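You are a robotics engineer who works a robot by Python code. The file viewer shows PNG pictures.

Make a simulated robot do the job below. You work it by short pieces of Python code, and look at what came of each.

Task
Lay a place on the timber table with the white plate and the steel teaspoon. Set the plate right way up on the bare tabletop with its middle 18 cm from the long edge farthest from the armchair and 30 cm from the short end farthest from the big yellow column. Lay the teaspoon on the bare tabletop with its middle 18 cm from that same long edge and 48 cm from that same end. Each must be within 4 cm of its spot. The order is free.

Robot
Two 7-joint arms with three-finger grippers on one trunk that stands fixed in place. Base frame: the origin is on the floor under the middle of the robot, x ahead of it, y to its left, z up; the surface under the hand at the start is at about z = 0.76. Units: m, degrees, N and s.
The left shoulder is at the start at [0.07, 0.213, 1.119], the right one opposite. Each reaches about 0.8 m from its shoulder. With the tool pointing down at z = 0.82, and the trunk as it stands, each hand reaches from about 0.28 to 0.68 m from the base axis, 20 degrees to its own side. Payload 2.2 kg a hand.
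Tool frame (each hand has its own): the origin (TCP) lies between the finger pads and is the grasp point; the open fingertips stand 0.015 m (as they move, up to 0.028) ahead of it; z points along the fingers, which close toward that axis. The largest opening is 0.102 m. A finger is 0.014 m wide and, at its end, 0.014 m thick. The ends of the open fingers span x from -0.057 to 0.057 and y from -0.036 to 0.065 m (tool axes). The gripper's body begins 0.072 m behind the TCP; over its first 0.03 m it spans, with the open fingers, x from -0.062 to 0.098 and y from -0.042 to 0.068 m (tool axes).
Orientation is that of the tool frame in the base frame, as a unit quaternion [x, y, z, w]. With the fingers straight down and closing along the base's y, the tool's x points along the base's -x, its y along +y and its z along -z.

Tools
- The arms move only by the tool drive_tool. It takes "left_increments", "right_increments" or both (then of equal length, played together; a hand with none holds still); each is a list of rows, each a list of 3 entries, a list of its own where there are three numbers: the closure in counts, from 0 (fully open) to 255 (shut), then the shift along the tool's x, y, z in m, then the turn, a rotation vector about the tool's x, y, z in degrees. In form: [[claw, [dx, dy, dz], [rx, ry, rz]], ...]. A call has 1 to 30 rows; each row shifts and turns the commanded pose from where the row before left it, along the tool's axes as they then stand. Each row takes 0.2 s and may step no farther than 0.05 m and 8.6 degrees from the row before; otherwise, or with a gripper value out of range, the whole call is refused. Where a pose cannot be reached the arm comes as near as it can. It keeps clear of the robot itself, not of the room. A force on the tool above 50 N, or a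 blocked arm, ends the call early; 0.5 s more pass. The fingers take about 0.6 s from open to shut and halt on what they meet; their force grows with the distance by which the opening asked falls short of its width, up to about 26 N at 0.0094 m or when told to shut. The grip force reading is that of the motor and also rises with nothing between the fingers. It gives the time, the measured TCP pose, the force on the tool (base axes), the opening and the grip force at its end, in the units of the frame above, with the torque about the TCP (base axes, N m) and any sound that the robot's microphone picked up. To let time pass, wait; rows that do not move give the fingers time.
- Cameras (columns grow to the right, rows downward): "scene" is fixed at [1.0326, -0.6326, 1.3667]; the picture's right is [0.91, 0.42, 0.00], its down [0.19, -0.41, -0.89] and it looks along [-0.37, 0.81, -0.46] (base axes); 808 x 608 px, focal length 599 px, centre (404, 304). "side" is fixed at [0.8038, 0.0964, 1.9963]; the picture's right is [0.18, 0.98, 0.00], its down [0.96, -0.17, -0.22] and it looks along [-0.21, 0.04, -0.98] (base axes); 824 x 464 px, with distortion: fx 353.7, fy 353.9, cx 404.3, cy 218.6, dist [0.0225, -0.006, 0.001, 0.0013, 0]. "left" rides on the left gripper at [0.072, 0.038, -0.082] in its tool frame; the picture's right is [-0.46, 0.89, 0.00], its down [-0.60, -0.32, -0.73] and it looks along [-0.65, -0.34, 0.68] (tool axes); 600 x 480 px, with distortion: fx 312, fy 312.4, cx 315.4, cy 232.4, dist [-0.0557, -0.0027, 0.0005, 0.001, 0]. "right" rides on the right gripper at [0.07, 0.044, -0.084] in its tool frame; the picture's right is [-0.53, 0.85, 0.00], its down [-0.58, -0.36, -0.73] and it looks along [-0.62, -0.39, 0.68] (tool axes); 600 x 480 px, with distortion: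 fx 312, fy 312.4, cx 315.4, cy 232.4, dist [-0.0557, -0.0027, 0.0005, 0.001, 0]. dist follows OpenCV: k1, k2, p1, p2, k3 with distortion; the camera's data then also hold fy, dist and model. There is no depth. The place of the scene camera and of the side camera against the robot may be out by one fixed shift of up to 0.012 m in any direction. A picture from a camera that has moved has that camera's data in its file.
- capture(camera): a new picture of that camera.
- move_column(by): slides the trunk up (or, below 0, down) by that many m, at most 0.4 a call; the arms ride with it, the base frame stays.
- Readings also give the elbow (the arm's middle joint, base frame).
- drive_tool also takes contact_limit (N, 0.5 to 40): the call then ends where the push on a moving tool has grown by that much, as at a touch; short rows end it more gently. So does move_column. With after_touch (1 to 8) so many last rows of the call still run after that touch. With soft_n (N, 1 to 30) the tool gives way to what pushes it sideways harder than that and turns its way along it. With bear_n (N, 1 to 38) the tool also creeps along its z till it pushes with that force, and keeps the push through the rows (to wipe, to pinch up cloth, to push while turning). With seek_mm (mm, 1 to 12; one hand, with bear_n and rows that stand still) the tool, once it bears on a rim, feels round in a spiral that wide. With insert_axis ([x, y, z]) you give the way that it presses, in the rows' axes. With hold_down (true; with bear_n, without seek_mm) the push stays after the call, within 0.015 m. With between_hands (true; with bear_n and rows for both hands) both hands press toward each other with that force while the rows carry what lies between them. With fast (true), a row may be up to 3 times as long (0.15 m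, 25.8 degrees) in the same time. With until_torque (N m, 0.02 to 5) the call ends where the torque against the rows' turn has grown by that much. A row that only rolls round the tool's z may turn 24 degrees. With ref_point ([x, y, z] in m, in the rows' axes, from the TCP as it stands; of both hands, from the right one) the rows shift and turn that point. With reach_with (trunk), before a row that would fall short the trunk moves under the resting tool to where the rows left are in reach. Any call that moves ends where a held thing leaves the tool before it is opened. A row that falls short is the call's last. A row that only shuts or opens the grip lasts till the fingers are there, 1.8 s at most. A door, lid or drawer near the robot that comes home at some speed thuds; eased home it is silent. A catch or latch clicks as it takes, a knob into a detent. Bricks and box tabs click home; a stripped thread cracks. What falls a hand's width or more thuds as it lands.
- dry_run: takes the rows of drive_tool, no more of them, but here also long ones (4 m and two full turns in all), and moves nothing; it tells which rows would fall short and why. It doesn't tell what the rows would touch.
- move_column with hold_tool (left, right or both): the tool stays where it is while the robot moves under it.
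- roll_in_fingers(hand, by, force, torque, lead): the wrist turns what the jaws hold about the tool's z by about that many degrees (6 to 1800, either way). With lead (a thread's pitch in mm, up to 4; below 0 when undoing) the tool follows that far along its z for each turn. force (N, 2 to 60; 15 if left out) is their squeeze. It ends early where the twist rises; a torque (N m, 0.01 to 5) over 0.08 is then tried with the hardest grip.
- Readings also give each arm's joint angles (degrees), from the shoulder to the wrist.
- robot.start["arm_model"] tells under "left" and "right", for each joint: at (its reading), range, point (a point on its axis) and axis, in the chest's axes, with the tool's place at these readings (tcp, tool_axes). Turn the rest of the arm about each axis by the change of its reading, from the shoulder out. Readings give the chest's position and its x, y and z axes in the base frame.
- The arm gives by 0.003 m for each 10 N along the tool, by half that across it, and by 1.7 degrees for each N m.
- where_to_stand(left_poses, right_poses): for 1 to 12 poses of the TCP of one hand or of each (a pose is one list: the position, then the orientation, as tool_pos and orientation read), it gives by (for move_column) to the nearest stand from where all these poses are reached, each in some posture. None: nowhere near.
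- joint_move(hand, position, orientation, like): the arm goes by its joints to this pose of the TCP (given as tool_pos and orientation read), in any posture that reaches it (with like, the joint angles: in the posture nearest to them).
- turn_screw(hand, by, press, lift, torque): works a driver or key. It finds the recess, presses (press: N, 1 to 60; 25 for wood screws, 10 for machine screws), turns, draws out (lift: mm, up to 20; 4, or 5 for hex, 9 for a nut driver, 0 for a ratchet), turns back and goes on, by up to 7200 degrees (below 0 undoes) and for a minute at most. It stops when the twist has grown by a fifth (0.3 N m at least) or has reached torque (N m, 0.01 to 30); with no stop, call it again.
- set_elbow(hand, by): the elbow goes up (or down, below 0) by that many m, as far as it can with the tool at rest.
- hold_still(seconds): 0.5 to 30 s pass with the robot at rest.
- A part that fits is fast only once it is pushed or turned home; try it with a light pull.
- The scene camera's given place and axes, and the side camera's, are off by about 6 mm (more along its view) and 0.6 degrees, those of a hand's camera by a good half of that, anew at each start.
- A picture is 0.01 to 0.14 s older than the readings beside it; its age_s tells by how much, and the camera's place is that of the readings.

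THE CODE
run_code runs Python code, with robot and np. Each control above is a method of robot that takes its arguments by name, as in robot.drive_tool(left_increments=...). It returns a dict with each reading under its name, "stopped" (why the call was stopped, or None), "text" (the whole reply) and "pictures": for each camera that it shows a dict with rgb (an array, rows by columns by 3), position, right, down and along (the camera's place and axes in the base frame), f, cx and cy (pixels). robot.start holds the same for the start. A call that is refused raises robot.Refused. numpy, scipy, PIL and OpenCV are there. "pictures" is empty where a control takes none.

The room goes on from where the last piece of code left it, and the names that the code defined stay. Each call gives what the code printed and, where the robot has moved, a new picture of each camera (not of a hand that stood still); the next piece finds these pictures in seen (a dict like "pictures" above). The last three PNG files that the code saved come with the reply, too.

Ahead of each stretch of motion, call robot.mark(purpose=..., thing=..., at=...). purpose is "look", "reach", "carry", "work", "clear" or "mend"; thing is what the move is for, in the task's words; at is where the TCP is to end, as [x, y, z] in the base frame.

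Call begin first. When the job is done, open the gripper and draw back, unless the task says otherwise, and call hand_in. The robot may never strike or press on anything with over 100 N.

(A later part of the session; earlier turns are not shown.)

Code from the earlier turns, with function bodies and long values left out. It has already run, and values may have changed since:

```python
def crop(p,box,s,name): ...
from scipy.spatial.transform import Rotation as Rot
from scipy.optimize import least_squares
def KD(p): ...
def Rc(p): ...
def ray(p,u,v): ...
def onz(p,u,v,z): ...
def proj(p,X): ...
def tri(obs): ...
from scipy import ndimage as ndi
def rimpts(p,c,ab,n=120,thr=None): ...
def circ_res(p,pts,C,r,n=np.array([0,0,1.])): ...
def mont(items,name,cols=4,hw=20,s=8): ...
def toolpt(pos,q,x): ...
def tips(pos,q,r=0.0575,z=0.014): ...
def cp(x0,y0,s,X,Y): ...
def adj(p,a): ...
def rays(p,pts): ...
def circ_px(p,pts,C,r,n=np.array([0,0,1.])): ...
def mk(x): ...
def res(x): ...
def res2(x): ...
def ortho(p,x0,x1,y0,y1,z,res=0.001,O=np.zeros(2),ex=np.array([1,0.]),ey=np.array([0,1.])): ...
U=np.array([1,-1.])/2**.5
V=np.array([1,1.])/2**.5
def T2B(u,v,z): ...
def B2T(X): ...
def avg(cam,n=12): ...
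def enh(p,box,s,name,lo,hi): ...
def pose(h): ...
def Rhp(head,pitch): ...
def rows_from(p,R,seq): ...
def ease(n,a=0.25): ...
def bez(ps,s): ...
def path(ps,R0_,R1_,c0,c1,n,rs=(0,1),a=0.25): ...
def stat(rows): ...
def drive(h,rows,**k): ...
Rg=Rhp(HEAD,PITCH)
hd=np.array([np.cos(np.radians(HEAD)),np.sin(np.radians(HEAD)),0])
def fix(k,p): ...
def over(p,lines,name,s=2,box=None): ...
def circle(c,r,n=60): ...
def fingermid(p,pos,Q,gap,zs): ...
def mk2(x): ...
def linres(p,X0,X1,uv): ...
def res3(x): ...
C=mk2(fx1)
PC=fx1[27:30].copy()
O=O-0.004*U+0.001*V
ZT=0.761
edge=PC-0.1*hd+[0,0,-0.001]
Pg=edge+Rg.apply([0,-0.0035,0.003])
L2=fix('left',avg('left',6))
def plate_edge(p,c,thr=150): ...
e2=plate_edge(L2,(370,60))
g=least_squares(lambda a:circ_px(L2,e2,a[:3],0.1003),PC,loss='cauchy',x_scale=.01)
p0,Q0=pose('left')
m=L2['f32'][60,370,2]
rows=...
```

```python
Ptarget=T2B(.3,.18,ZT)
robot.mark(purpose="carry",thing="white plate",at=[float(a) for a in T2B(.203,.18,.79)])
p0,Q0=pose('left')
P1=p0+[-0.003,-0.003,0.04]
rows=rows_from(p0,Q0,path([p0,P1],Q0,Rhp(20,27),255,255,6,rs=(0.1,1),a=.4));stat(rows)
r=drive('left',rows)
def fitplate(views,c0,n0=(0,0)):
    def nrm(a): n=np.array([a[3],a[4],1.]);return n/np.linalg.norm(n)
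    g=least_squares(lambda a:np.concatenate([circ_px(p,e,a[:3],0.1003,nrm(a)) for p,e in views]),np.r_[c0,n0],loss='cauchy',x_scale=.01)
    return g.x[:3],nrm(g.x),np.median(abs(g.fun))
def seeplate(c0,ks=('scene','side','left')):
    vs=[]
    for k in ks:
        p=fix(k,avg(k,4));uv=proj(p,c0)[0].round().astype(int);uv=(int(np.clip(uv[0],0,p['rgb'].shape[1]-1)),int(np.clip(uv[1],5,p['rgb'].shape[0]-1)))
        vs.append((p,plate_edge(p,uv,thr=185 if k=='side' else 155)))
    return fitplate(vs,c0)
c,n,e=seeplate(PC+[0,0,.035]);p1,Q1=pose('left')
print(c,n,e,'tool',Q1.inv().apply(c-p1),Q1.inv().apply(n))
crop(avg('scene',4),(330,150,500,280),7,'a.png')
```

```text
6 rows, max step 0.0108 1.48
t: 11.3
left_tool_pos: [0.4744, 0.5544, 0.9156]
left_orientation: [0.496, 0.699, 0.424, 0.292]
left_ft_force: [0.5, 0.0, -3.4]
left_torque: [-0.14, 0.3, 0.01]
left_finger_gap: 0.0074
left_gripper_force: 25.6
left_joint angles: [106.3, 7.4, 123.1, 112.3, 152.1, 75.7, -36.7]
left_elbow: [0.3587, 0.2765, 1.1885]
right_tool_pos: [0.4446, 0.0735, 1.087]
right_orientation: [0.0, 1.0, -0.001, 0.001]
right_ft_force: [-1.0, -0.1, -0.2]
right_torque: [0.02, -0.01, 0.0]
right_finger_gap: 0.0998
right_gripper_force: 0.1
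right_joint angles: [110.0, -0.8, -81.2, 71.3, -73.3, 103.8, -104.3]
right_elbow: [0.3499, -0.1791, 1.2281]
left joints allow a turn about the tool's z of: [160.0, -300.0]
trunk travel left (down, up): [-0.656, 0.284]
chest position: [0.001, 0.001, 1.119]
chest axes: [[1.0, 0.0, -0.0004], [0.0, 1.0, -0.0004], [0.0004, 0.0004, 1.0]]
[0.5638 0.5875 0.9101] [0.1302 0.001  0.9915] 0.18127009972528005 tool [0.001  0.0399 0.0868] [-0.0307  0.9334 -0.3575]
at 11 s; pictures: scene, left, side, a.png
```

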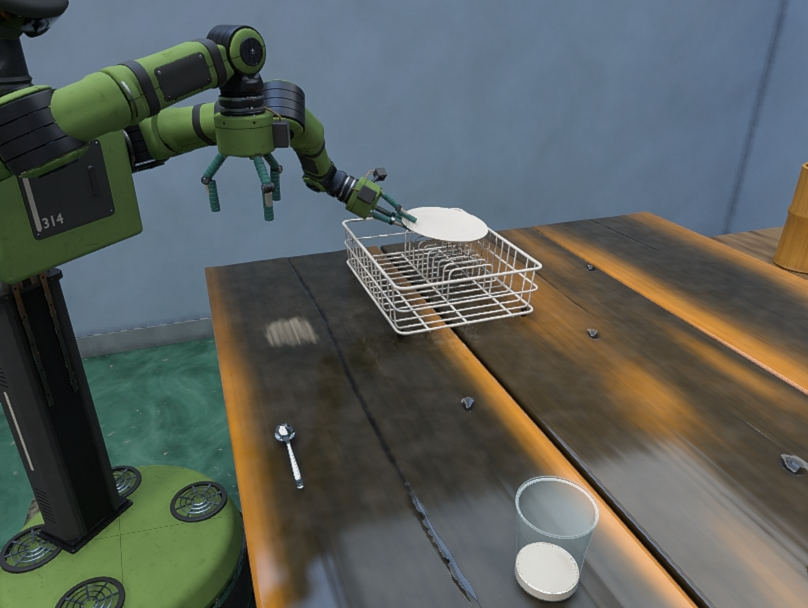

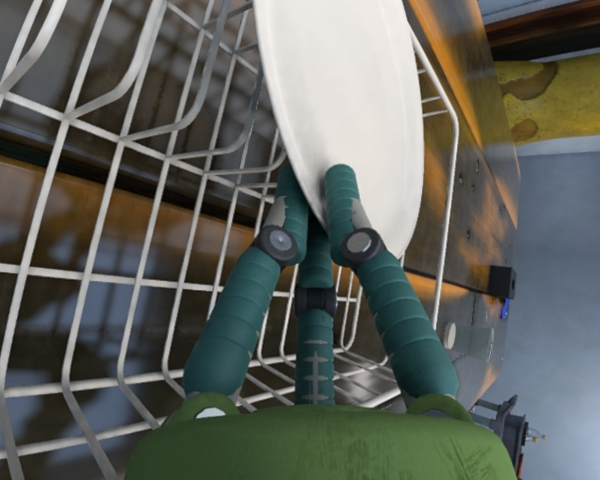

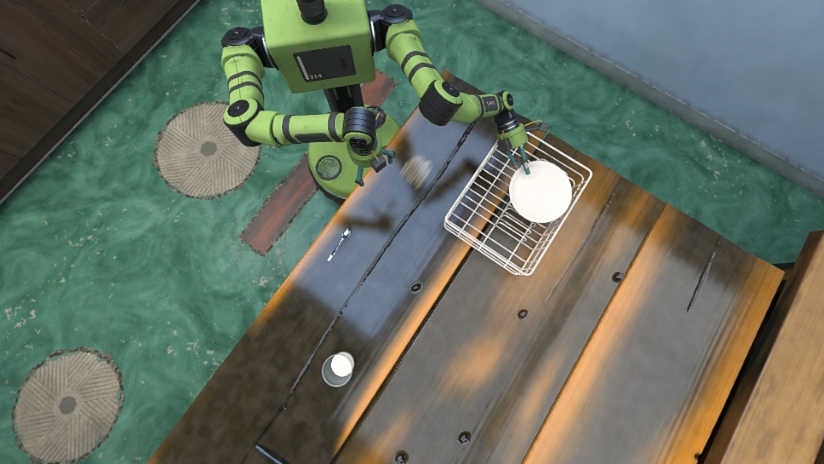

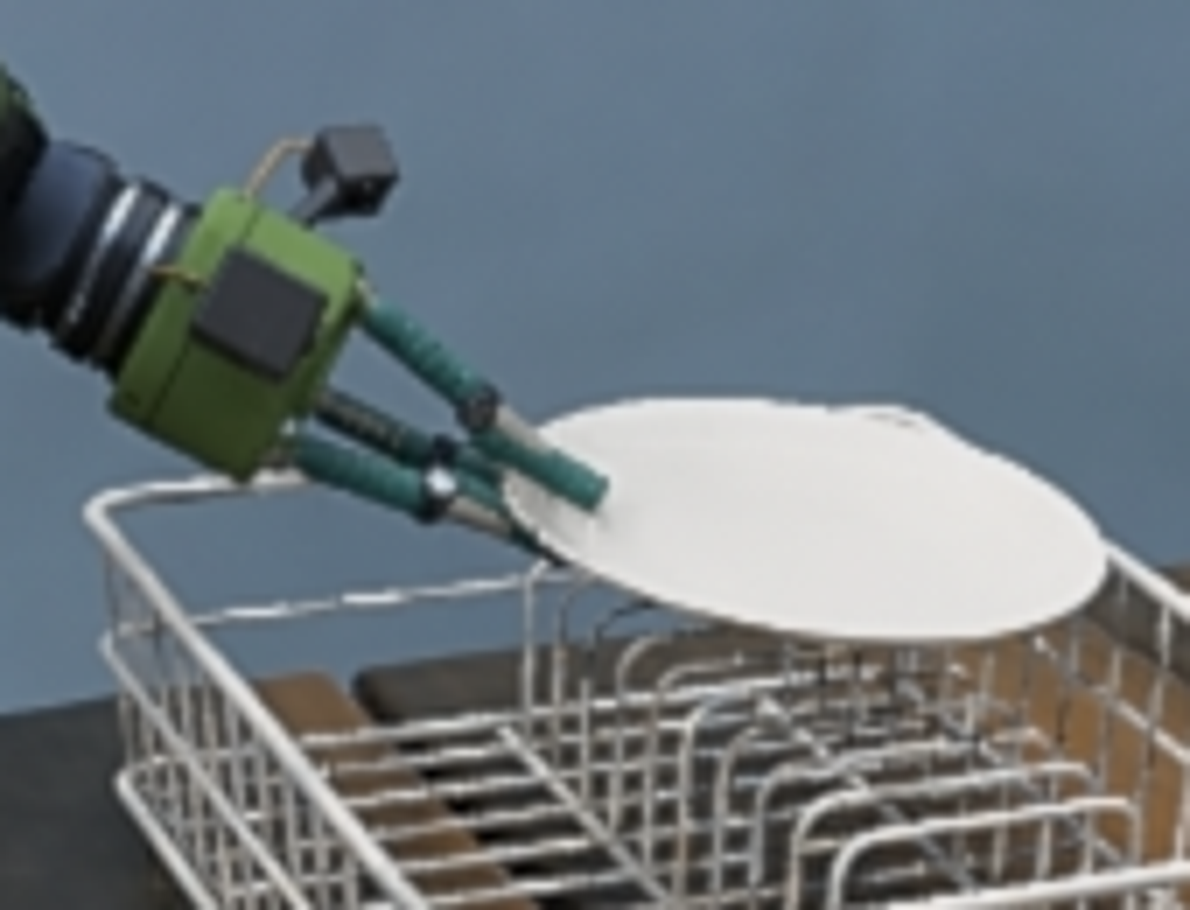

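```python
cT=Q1.inv().apply(c-p1);nT=Q1.inv().apply(n)
def smooth(x): x=np.clip(x,0,1);return x*x*(3-2*x)
Qc=Rhp(20,27); c_start=p1+Qc.apply(cT)
Qe=Rhp(-45,24.5); c_end=T2B(.3,.18,0); c_end[2]=0.803+Qe.apply(cT)[2]
cs=B2T(c_start)
seq=[]
for s in ease(26,.25):
    cc=bez([c_start,T2B(cs[0],cs[1]-.02,0.975),T2B(.30,.33,0.985),T2B(.30,.16,0.99),T2B(.3,.18,0.90),c_end],s)
    Q=Rhp(20-65*smooth(s/0.72),27-2.5*smooth(s/.3))
    seq.append((255,cc-Q.apply(cT),Q))
    print(B2T(cc),B2T(seq[-1][1]))
rows=rows_from(p1,Qc,seq);stat(rows)
print(robot.dry_run(left_increments=rows)['text'])
```

```text
[0.2877 0.5321 0.9131] [0.2483 0.4452 0.9169]
[0.2878 0.5305 0.9167] [0.2482 0.4437 0.9205]
[0.2879 0.527  0.9224] [0.2477 0.4404 0.9261]
[0.2882 0.5201 0.9298] [0.2465 0.4342 0.9332]
[0.2887 0.5084 0.9383] [0.2442 0.4239 0.941 ]
[0.2896 0.4903 0.9472] [0.2403 0.4085 0.9491]
[0.2908 0.4652 0.9556] [0.2347 0.3879 0.9564]
[0.2921 0.4364 0.9621] [0.2284 0.3651 0.9621]
[0.2934 0.4054 0.9666] [0.2221 0.3419 0.9663]
[0.2947 0.3736 0.9691] [0.2163 0.319  0.9687]
[0.2958 0.342  0.9695] [0.2114 0.2972 0.9692]
[0.2968 0.3116 0.9677] [0.2078 0.277  0.9674]
[0.2977 0.2832 0.9637] [0.2054 0.2585 0.9633]
[0.2984 0.2577 0.9573] [0.2042 0.2419 0.9569]
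[0.299  0.2355 0.9484] [0.2038 0.2269 0.9481]
[0.2994 0.217  0.9371] [0.2039 0.2136 0.9367]
[0.2996 0.2025 0.9233] [0.2041 0.2014 0.9229]
[0.2998 0.1919 0.907 ] [0.2043 0.1909 0.9066]
[0.2999 0.1849 0.8884] [0.2044 0.184  0.8881]
[0.3    0.1812 0.8682] [0.2045 0.1802 0.8678]
[0.3    0.1799 0.8494] [0.2045 0.1789 0.849 ]
[0.3    0.1797 0.8332] [0.2045 0.1787 0.8328]
[0.3    0.1798 0.8202] [0.2045 0.1789 0.8199]
[0.3    0.18   0.8109] [0.2045 0.179  0.8105]
[0.3    0.18   0.8052] [0.2045 0.179  0.8049]
[0.3    0.18   0.8034] [0.2045 0.179  0.803 ]
26 rows, max step 0.0245 6.92
every row is in reach
at 11 s; pictures: scene, side
```

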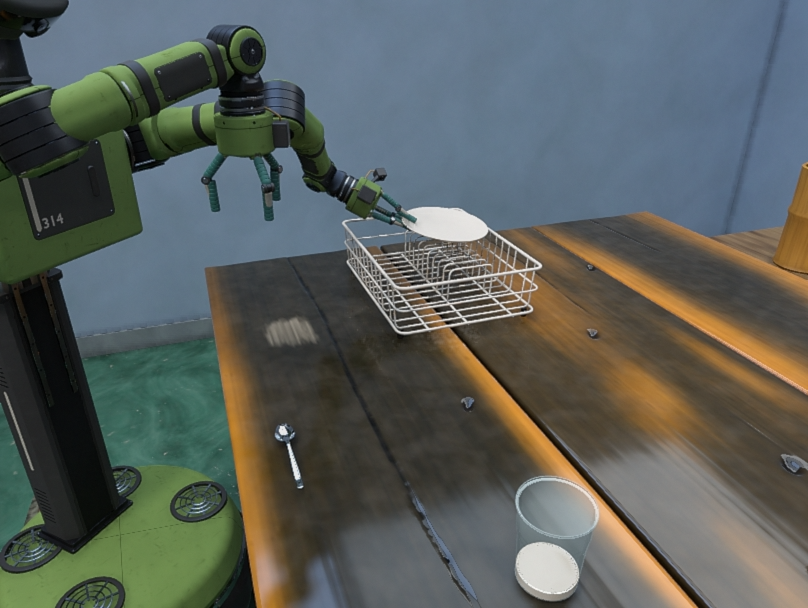

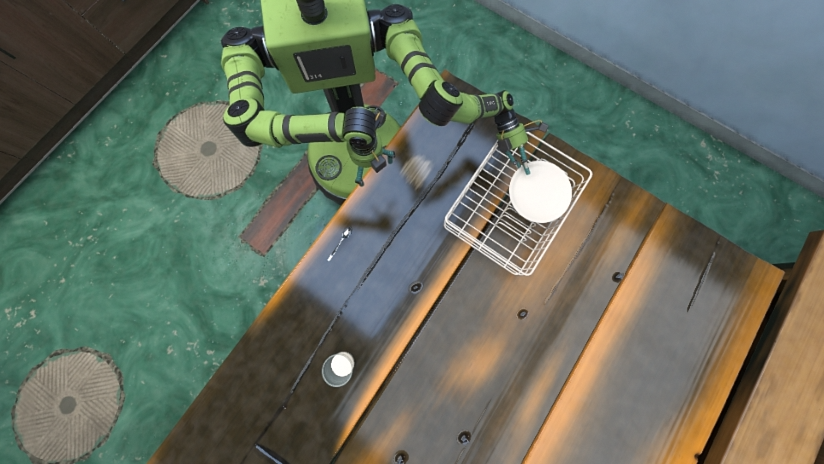

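```python
print('wall',B2T(onz(C['sd'],700,135,0)))
r=drive('left',rows)
c,n,e=seeplate(c_end);p1,Q1=pose('left')
print(B2T(c),n,e,'tool',Q1.inv().apply(c-p1),Q1.inv().apply(n),seq[-1][1],(Qe.inv()*Q1).as_rotvec(degrees=True))
crop(avg('scene',4),(200,200,400,340),6,'a.png')
```

```text
wall [-0.9933  1.2862  0.    ]
t: 16.8
left_tool_pos: [0.2511, 0.3995, 0.8057]
left_orientation: [0.781, 0.324, 0.202, 0.494]
left_ft_force: [0.1, 0.0, -3.5]
left_torque: [0.21, 0.21, -0.01]
left_finger_gap: 0.0074
left_gripper_force: 25.7
left_joint angles: [117.7, 60.4, 135.3, 106.6, 69.2, 81.8, -99.9]
left_elbow: [0.1978, 0.4868, 1.1605]
right_tool_pos: [0.4446, 0.0733, 1.087]
right_orientation: [0.0, 1.0, -0.001, 0.001]
right_ft_force: [0.3, -0.3, -0.2]
right_torque: [0.0, -0.02, 0.0]
right_finger_gap: 0.0998
right_gripper_force: 0.0
right_joint angles: [110.1, -0.8, -81.2, 71.3, -73.3, 103.9, -104.3]
right_elbow: [0.3517, -0.1833, 1.2255]
left joints allow a turn about the tool's z of: [80.0, -270.0]
trunk travel left (down, up): [-0.656, 0.284]
chest position: [0.0004, 0.0005, 1.1179]
chest axes: [[1.0, 0.0, -0.0003], [0.0, 1.0, -0.0003], [0.0003, 0.0003, 1.0]]
[0.2978 0.1786 0.8052] [ 0.0446 -0.0735  0.9963] 0.4289560068747586 tool [0.0006 0.0417 0.0886] [-0.0249  0.9352 -0.3532] [0.2549 0.3969 0.803 ] [ 0.9803 -0.2049 -0.1946]
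at 17 s; pictures: scene, left, side, a.png
```

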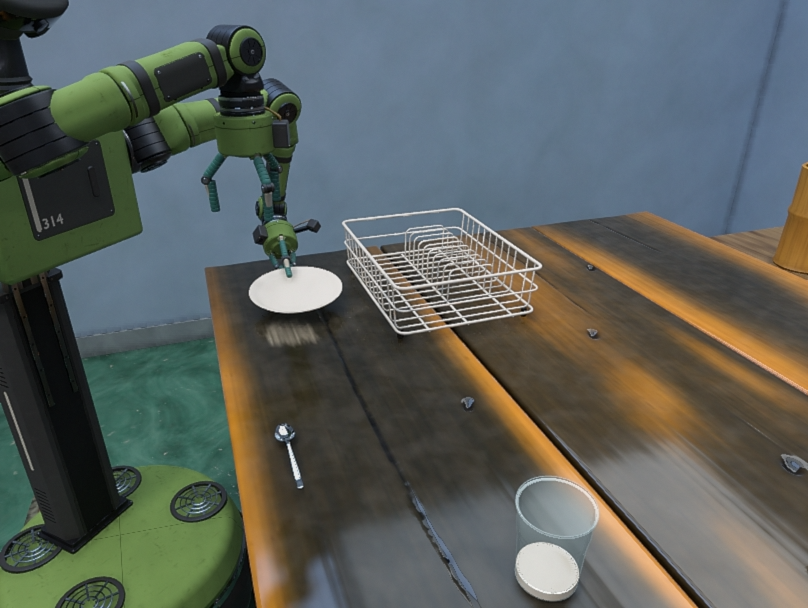

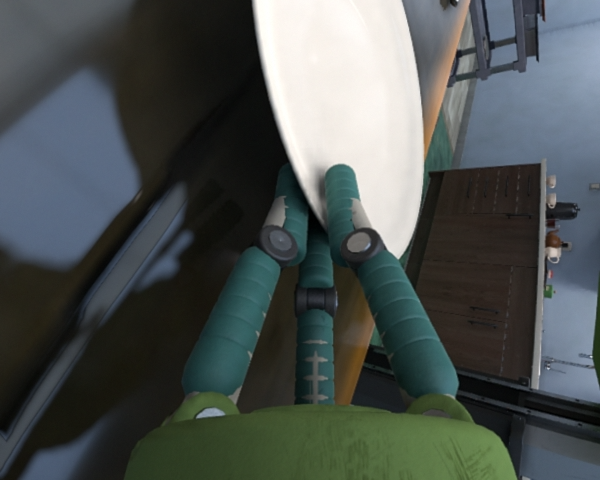

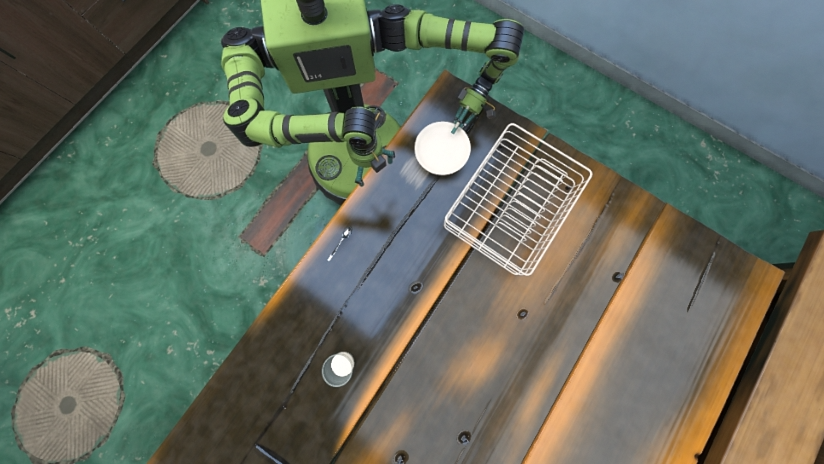

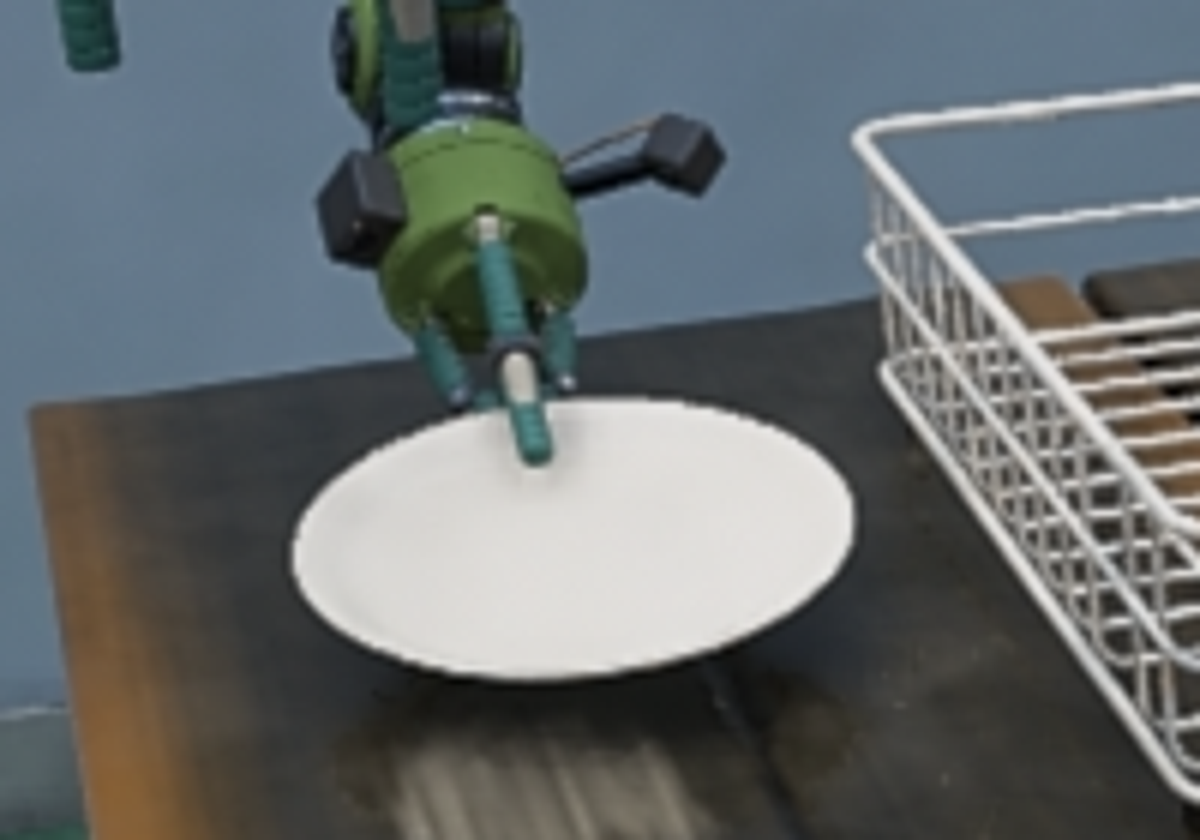

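```python
p0,Q0=pose('left')
dz=np.cumsum([.004,.004,.004,.003]+[.0015]*8)
seq=[(255,p0+np.r_[(0.004*U+0.001*V)*min(1,(i+1)/4),-d],Q0) for i,d in enumerate(dz)]
r=drive('left',rows_from(p0,Q0,seq),contact_limit=2.5)
c,n,e=seeplate(T2B(.3,.18,.787));p1,Q1=pose('left')
print(B2T(c),n,e,'tool',Q1.inv().apply(c-p1),Q1.inv().apply(n),'tips z',(p1+Q1.apply([0,-.0124,.028]))[2])
```

```text
t: 19.6
left_tool_pos: [0.2543, 0.3958, 0.7844]
left_orientation: [0.779, 0.324, 0.201, 0.497]
left_ft_force: [-0.1, -0.2, -1.3]
left_torque: [0.07, 0.11, -0.02]
left_finger_gap: 0.0074
left_gripper_force: 25.5
left_joint angles: [114.1, 64.7, 142.3, 103.2, 67.8, 78.1, -98.6]
left_elbow: [0.1813, 0.495, 1.1432]
right_tool_pos: [0.4445, 0.0732, 1.0869]
right_orientation: [0.0, 1.0, -0.001, 0.001]
right_ft_force: [0.1, 0.8, 0.7]
right_torque: [0.02, 0.03, 0.01]
right_finger_gap: 0.0998
right_gripper_force: 0.1
right_joint angles: [110.1, -0.8, -81.2, 71.3, -73.3, 103.9, -104.3]
right_elbow: [0.3505, -0.1822, 1.2269]
left joints allow a turn about the tool's z of: [80.0, -270.0]
trunk travel left (down, up): [-0.655, 0.285]
chest position: [0.0003, 0.0004, 1.1179]
chest axes: [[1.0, 0.0, -0.0002], [0.0, 1.0, -0.0002], [0.0002, 0.0002, 1.0]]
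stopped in row 12 (left hand): the force on the tool changed by as much as was asked; the commanded pose now lies on the row's line, as far along as the tool got
[0.3003 0.1794 0.7833] [ 0.04   -0.0577  0.9975] 0.35147762714803527 tool [0.0019 0.0396 0.0869] [-0.0212  0.9323 -0.3611] tips z 0.7612820161985214
at 20 s; pictures: scene, left, side
```

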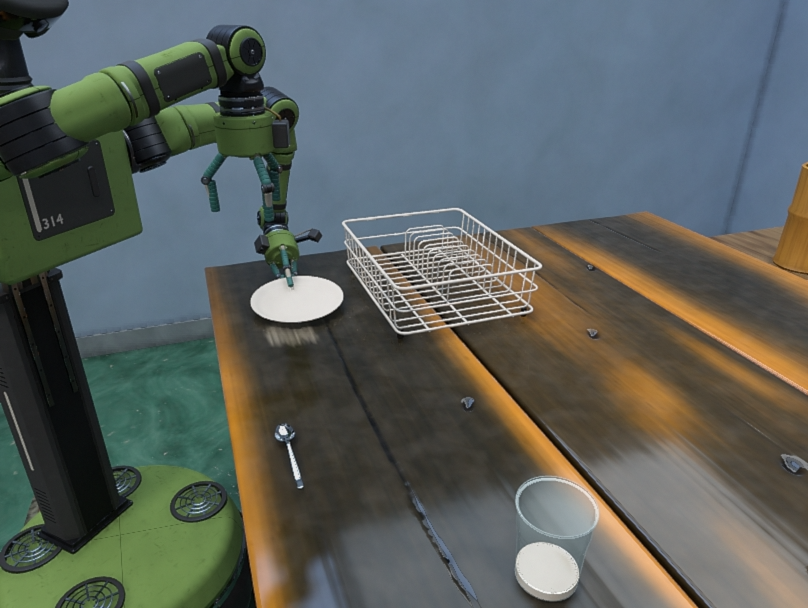

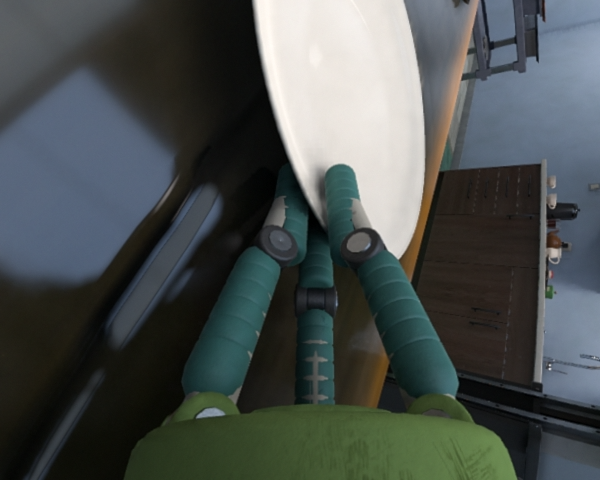

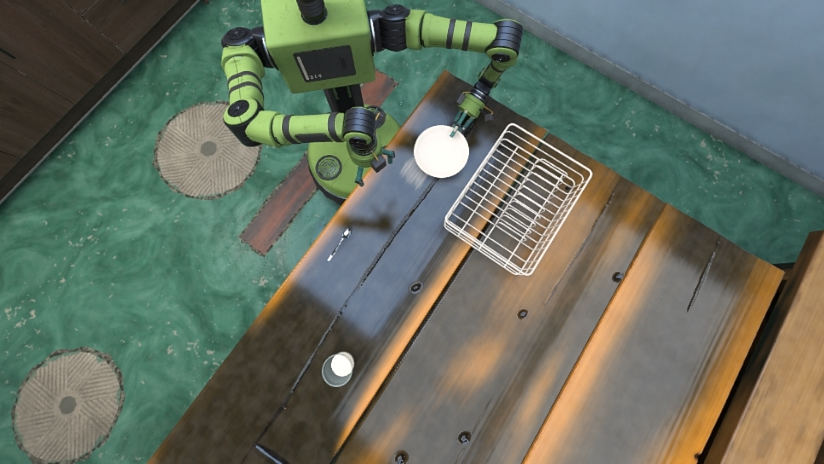

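```python
p0,Q0=pose('left')
Pclear=T2B(0.09,0.18,0.90)
robot.mark(purpose="clear",thing="white plate",at=[float(a) for a in Pclear])
U3=np.r_[U,0];V3=np.r_[V,0];Z3=np.array([0,0,1.])
seq=[(cl,p0+up*Z3-b*U3,Q0) for cl,up,b in [(226,.0008,0),(205,.0028,0),(183,.0048,0),(162,.0068,0.001),(162,.0068,.003),(162,.0068,.007),(162,.0068,.012),(162,.0068,.018),(162,.0068,.025),(162,.0068,.033),(162,.007,.042),(162,.009,.05)]]
r=drive('left',rows_from(p0,Q0,seq))
c,n,e=seeplate(T2B(.3,.18,.782));print(B2T(c),n,e)
crop(avg('scene',4),(200,200,400,340),6,'a.png')
```

```text
t: 22.5
left_tool_pos: [0.2194, 0.431, 0.7924]
left_orientation: [0.782, 0.321, 0.2, 0.496]
left_ft_force: [-0.2, 0.7, 0.1]
left_torque: [-0.02, -0.03, 0.01]
left_finger_gap: 0.0353
left_gripper_force: 0.1
left_joint angles: [114.3, 66.4, 135.2, 97.6, 64.7, 85.4, -97.3]
left_elbow: [0.1675, 0.4965, 1.1407]
right_tool_pos: [0.4443, 0.073, 1.0872]
right_orientation: [0.0, 1.0, 0.0, 0.001]
right_ft_force: [0.3, 0.2, 0.1]
right_torque: [0.01, 0.0, -0.01]
right_finger_gap: 0.0998
right_gripper_force: 0.1
right_joint angles: [110.1, -0.8, -81.2, 71.3, -73.3, 103.9, -104.3]
right_elbow: [0.3505, -0.1822, 1.2269]
left joints allow a turn about the tool's z of: [80.0, -270.0]
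trunk travel left (down, up): [-0.655, 0.285]
chest position: [0.0001, 0.0002, 1.1179]
chest axes: [[1.0, 0.0, 0.0], [0.0, 1.0, 0.0], [0.0, 0.0, 1.0]]
[0.2997 0.1811 0.7802] [-0.0038  0.0011  1.    ] 0.2998347300605125
at 23 s; pictures: scene, left, side, a.png
```

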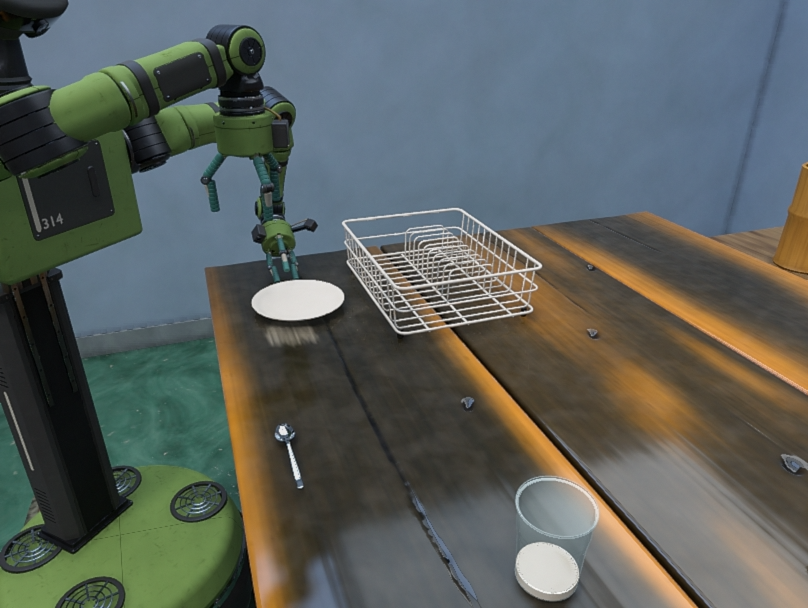

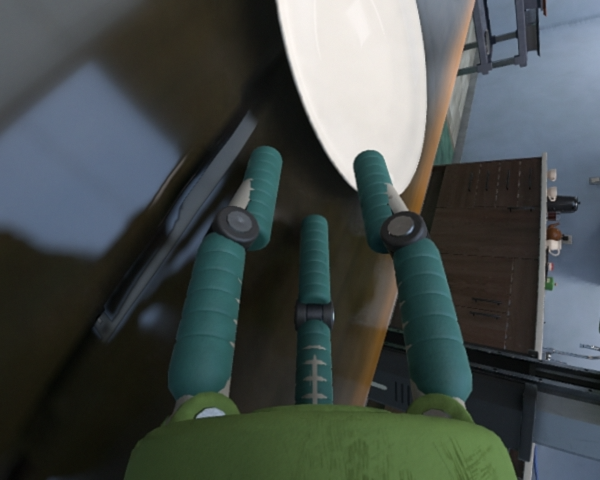

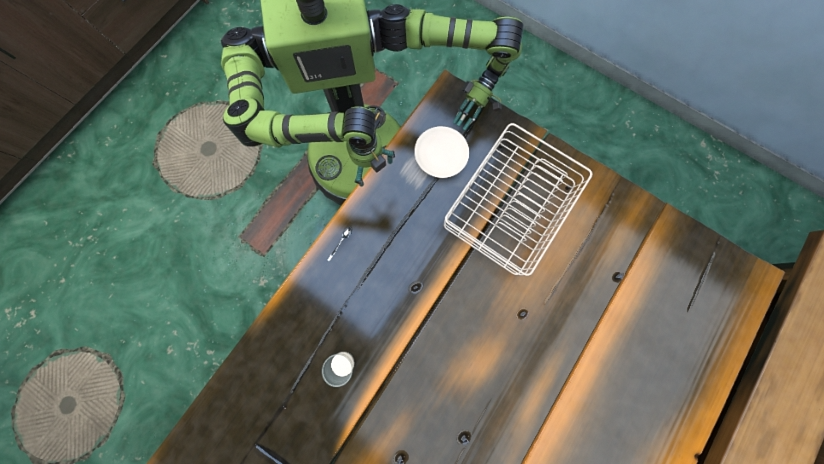

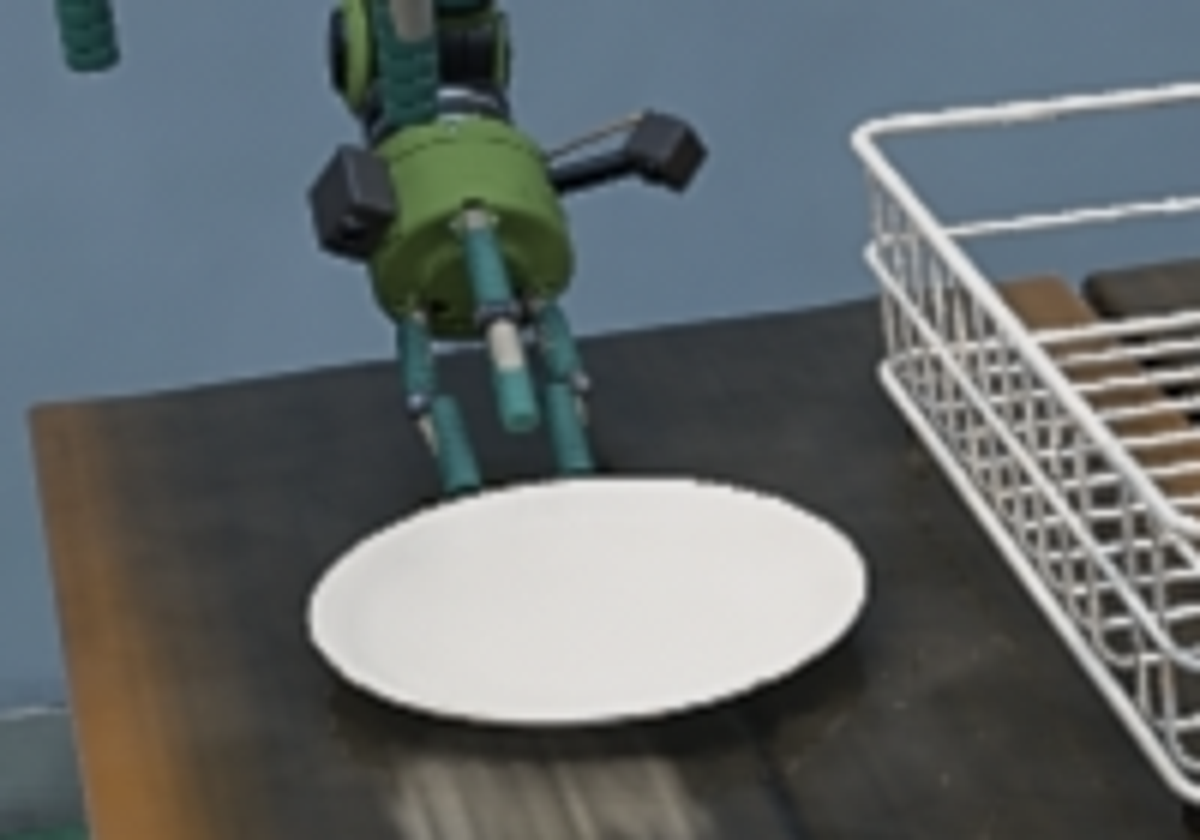

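```python
p0,Q0=pose('left')
seq=path([p0,p0-0.035*U3+0.025*Z3,Pclear],Q0,Q0,162,162,7,a=.35)
seq=[(162*(1-smooth((q[2]-0.805)/0.085)),q,Q) for _,q,Q in seq]
rows=rows_from(p0,Q0,seq);stat(rows)
t=robot.dry_run(left_increments=rows)['text'];print(t)
if 'every row' in t: r=drive('left',rows)
Ra=fix('right',avg('right',8));sca=fix('scene',avg('scene',8));sda=fix('side',avg('side',8))
crop(Ra,(250,120,315,210),12,'a.png');crop(sca,(260,412,325,497),12,'b.png');crop(sda,(315,220,362,270),20,'c.png')
```

```text
7 rows, max step 0.0309 0.0
every row is in reach
t: 24.5
left_tool_pos: [0.1734, 0.478, 0.9007]
left_orientation: [0.782, 0.323, 0.198, 0.495]
left_ft_force: [0.7, -0.2, 0.1]
left_torque: [0.0, 0.02, 0.05]
left_finger_gap: 0.0998
left_gripper_force: 0.0
left_joint angles: [130.4, 58.6, 104.2, 98.2, 59.8, 104.1, -96.0]
left_elbow: [0.1767, 0.4827, 1.1991]
right_tool_pos: [0.4442, 0.0732, 1.0873]
right_orientation: [0.0, 1.0, -0.001, 0.001]
right_ft_force: [-0.2, 0.1, 1.4]
right_torque: [0.01, 0.01, 0.02]
right_finger_gap: 0.0998
right_gripper_force: 0.1
right_joint angles: [110.1, -0.9, -81.2, 71.3, -73.3, 103.9, -104.3]
right_elbow: [0.3508, -0.1787, 1.2264]
left joints allow a turn about the tool's z of: [80.0, -270.0]
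trunk travel left (down, up): [-0.655, 0.285]
chest position: [0.0001, 0.0003, 1.1183]
chest axes: [[1.0, 0.0, 0.0], [0.0, 1.0, 0.0], [0.0, 0.0, 1.0]]
at 24 s; pictures: scene, left, side, a.png, b.png, c.png
```

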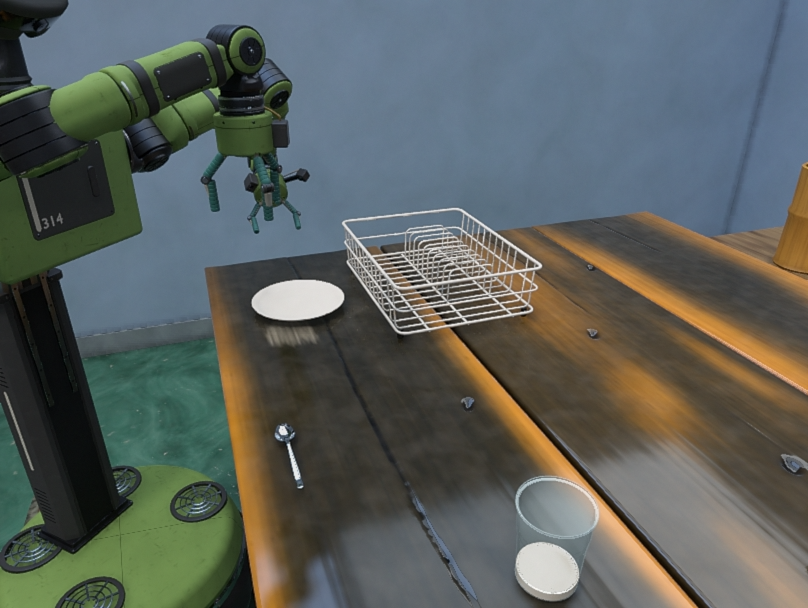

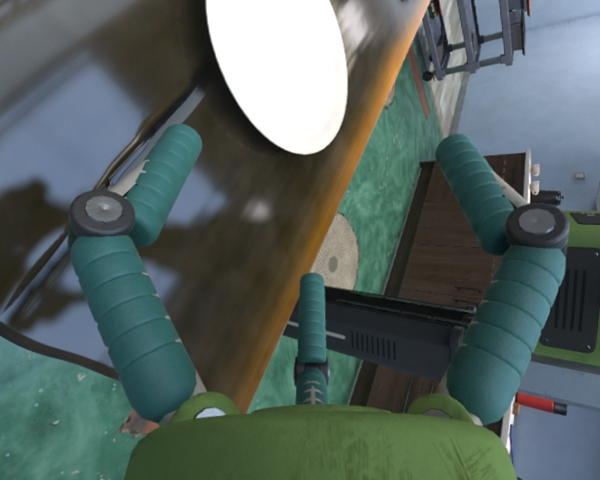

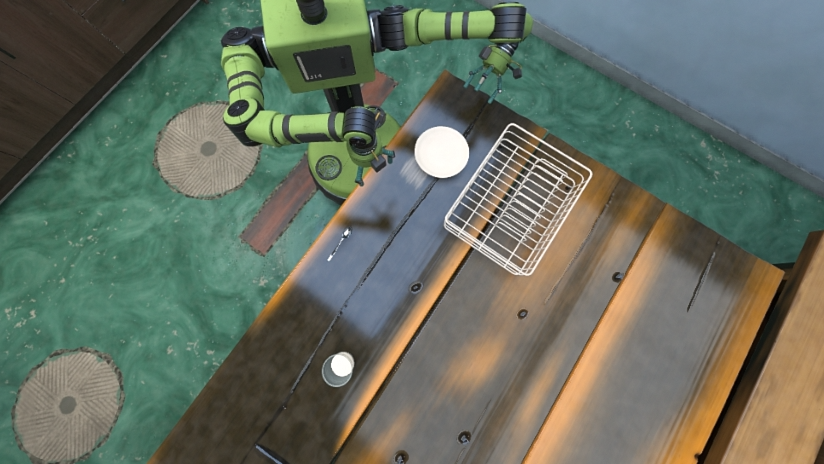

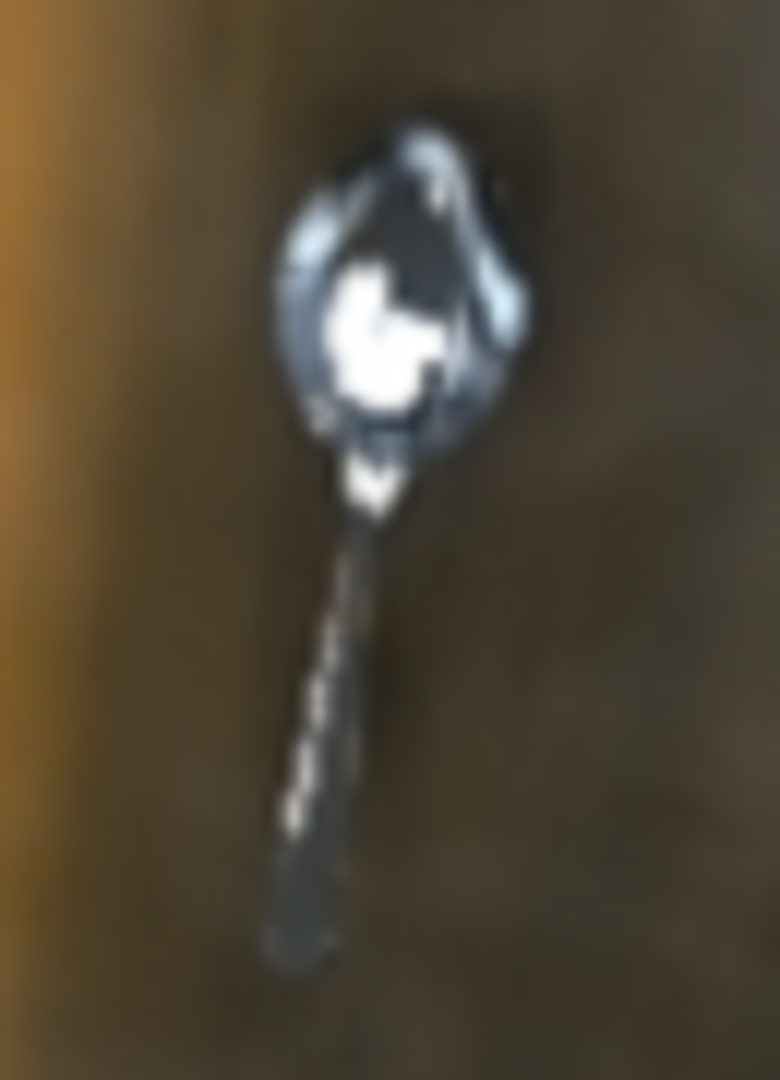

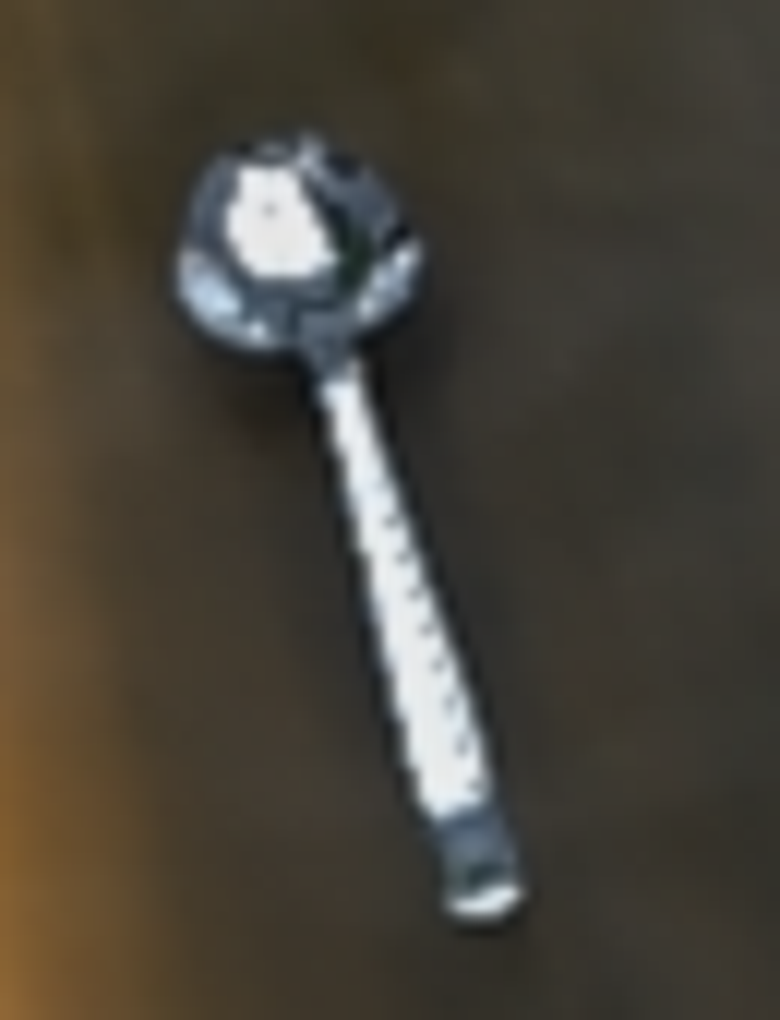

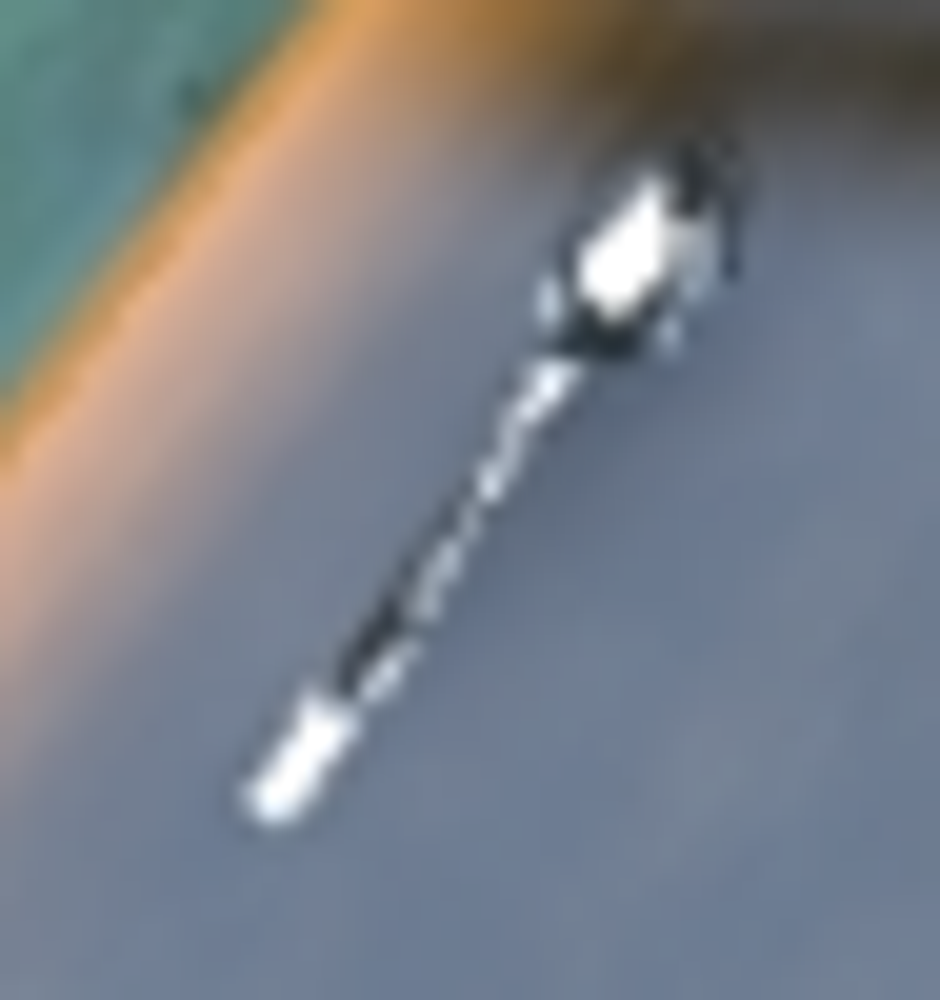

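```python
cr=lambda X,Y:(Ra,*cp(250,120,12,X,Y)); csn=lambda X,Y:(sca,*cp(260,412,12,X,Y)); cd=lambda X,Y:(sda,*cp(315,220,20,X,Y))
sp={}
for k,o in {'tip':[cr(420,122),csn(280,135),cd(705,145)],'neck':[cr(368,520),csn(340,382),cd(552,378)],'bend':[cr(312,835),csn(458,812),cd(335,705)],'end':[cr(293,972),csn(487,918),cd(262,820)],'l':[cr(275,290),csn(177,262)],'r':[cr(530,305),csn(422,245)]}.items():
    X,e=tri(o);sp[k]=X;print(k,X,B2T(X),e)
ax=sp['end']-sp['tip'];ax[2]=0;Ls=np.linalg.norm(ax);ax/=Ls;ang=np.degrees(np.arctan2(ax[1],ax[0]));print(Ls,ang)
def Rdown(yaw): return Rot.from_euler('z',yaw,degrees=True)*Rot.from_quat([0,1,0,0])
mid=(sp['tip']+sp['end'])/2
p0,Q0=pose('right')
Qsp=Rdown(ang);Psp=np.r_[mid[:2],0.79];Ppre=Psp+[0,0,.05]
seq=path([p0,np.r_[Psp[:2],0.99],Ppre],Q0,Qsp,0,170,12)
rows=rows_from(p0,Q0,seq);stat(rows)
for dy in [-90,0,90]:
    Pt=T2B(.48,.18,.79)
    s2=seq+[(170,Psp,Qsp),(255,Psp+[0,0,.05],Qsp),(255,Pt+[0,0,.05],Rdown(ang+dy)),(255,Pt,Rdown(ang+dy)),(255,Pt+[0,0,.15],Rdown(ang+dy))]
    print(dy,robot.dry_run(right_increments=rows_from(p0,Q0,s2))['text'])
```

```text
tip [ 0.5418 -0.0353  0.7698] [0.713  0.0763 0.7698] [0.0015, 0.0029, 0.0029]
neck [ 0.5791 -0.0709  0.7715] [0.7644 0.0775 0.7715] [0.0015, 0.0014, 0.0022]
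bend [ 0.6258 -0.1168  0.7573] [0.8299 0.0781 0.7573] [0.0002, 0.0011, 0.0012]
end [ 0.6423 -0.1322  0.7609] [0.8525 0.0788 0.7609] [0.0003, 0.0005, 0.0006]
l [ 0.5483 -0.0616  0.7712] [0.7361 0.0623 0.7712] [0.0, 0.0]
r [ 0.5696 -0.0393  0.765 ] [0.7353 0.0931 0.765 ] [0.0001, 0.0001]
0.1395970425116515 -43.961701651726834
12 rows, max step 0.0444 4.88
-90 right hand would fall short: row 15, 16, 17 (row 15: joint 2 at its end (1 is at the shoulder); short by 0.023 m and 6.0 degrees; no clear posture reaches the last pose from here; it does with the tool turned by [15.0, 0.0, 0.0] degrees about the base axes; with reach_with the robot looks for a place from which the rows are in reach)
0 right hand would fall short: row 15, 16, 17 (row 15: joint 2 at its end (1 is at the shoulder); short by 0.023 m and 0.0 degrees; no clear posture reaches the last pose from here; it does with the tool turned by [15.0, 0.0, 0.0] degrees about the base axes; with reach_with the robot looks for a place from which the rows are in reach)
90 right hand would fall short: row 15, 16, 17 (row 15: joint 2 at its end (1 is at the shoulder); short by 0.023 m and 6.0 degrees; no clear posture reaches the last pose from here; it does with the tool turned by [15.0, 0.0, 0.0] degrees about the base axes; with reach_with the robot looks for a place from which the rows are in reach)
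at 24 s; pictures: scene, side
```

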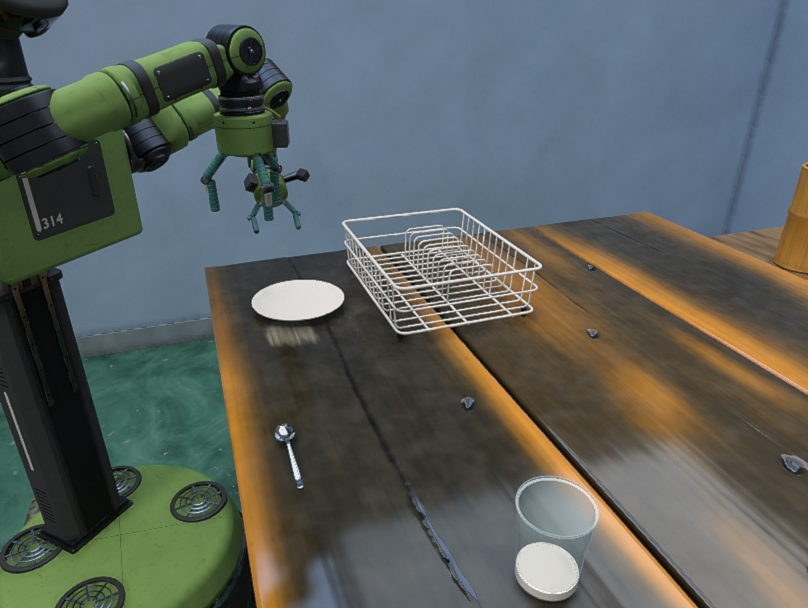

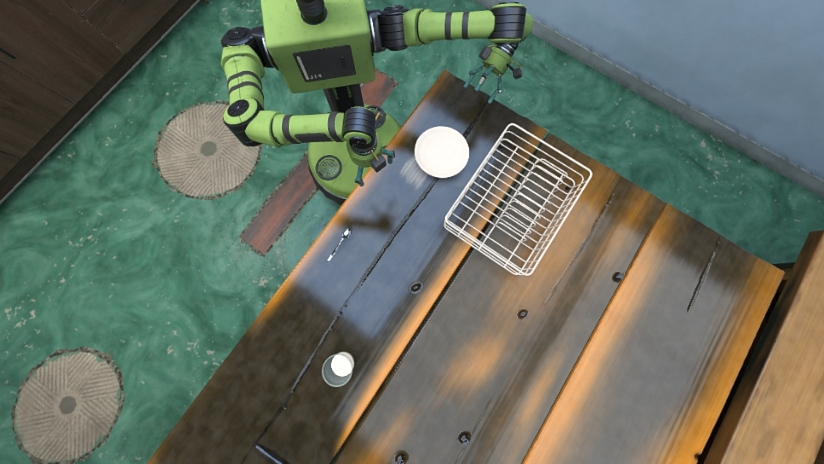

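```python
def Rsp(yaw,tilt,roll=0): return Rdown(yaw)*Rot.from_euler('y',tilt,degrees=True)*Rot.from_euler('x',roll,degrees=True)
gT=np.array([0,0.0035,0.024])
G=np.r_[mid[:2],0.7675]
print(B2T(G-Rsp(ang,8).apply([0,0,.24])),B2T(G))
for tilt,roll in [(5,0),(6,0),(7,0),(8,0),(9,0),(6,4),(7,4)]:
    Qsp=Rsp(ang,tilt);Psp=G-Qsp.apply(gT);Ppre=Psp+Qsp.apply([0,0,-.04])
    seq=path([p0,Psp+Qsp.apply([0,0,-.18]),Ppre],Q0,Qsp,0,170,13)
    Qt=Rsp(-135,tilt,roll);Pt=T2B(.48,.18,.7675)-Qt.apply(gT)
    s2=seq+[(170,Psp,Qsp)]+path([Psp,Psp+[0,0,.08],Pt+[0,0,.08],Pt],Qsp,Qt,255,255,14)
    print(tilt,roll,B2T(Pt+Qt.apply([0,0,-.214])),robot.dry_run(right_increments=rows_from(p0,Q0,s2))['text'])
```

```text
[0.8161 0.0782 1.0052] [0.7827 0.0776 0.7675]
5 0 [0.4765 0.1593 1.0046] right hand would fall short: row 27, 28 (row 27: joint 2 at its end (1 is at the shoulder); short by 0.006 m and 2.0 degrees; the last pose is in reach with the trunk moved by -0.05 m; with reach_with the robot looks for a place from which the rows are in reach)
6 0 [0.4765 0.1551 1.0042] every row is in reach
7 0 [0.4765 0.151  1.0037] every row is in reach
8 0 [0.4765 0.1469 1.0032] every row is in reach
9 0 [0.4765 0.1428 1.0026] every row is in reach
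6 4 [0.4931 0.1552 1.0039] every row is in reach
7 4 [0.4931 0.151  1.0034] every row is in reach
at 24 s; pictures: scene, side
```

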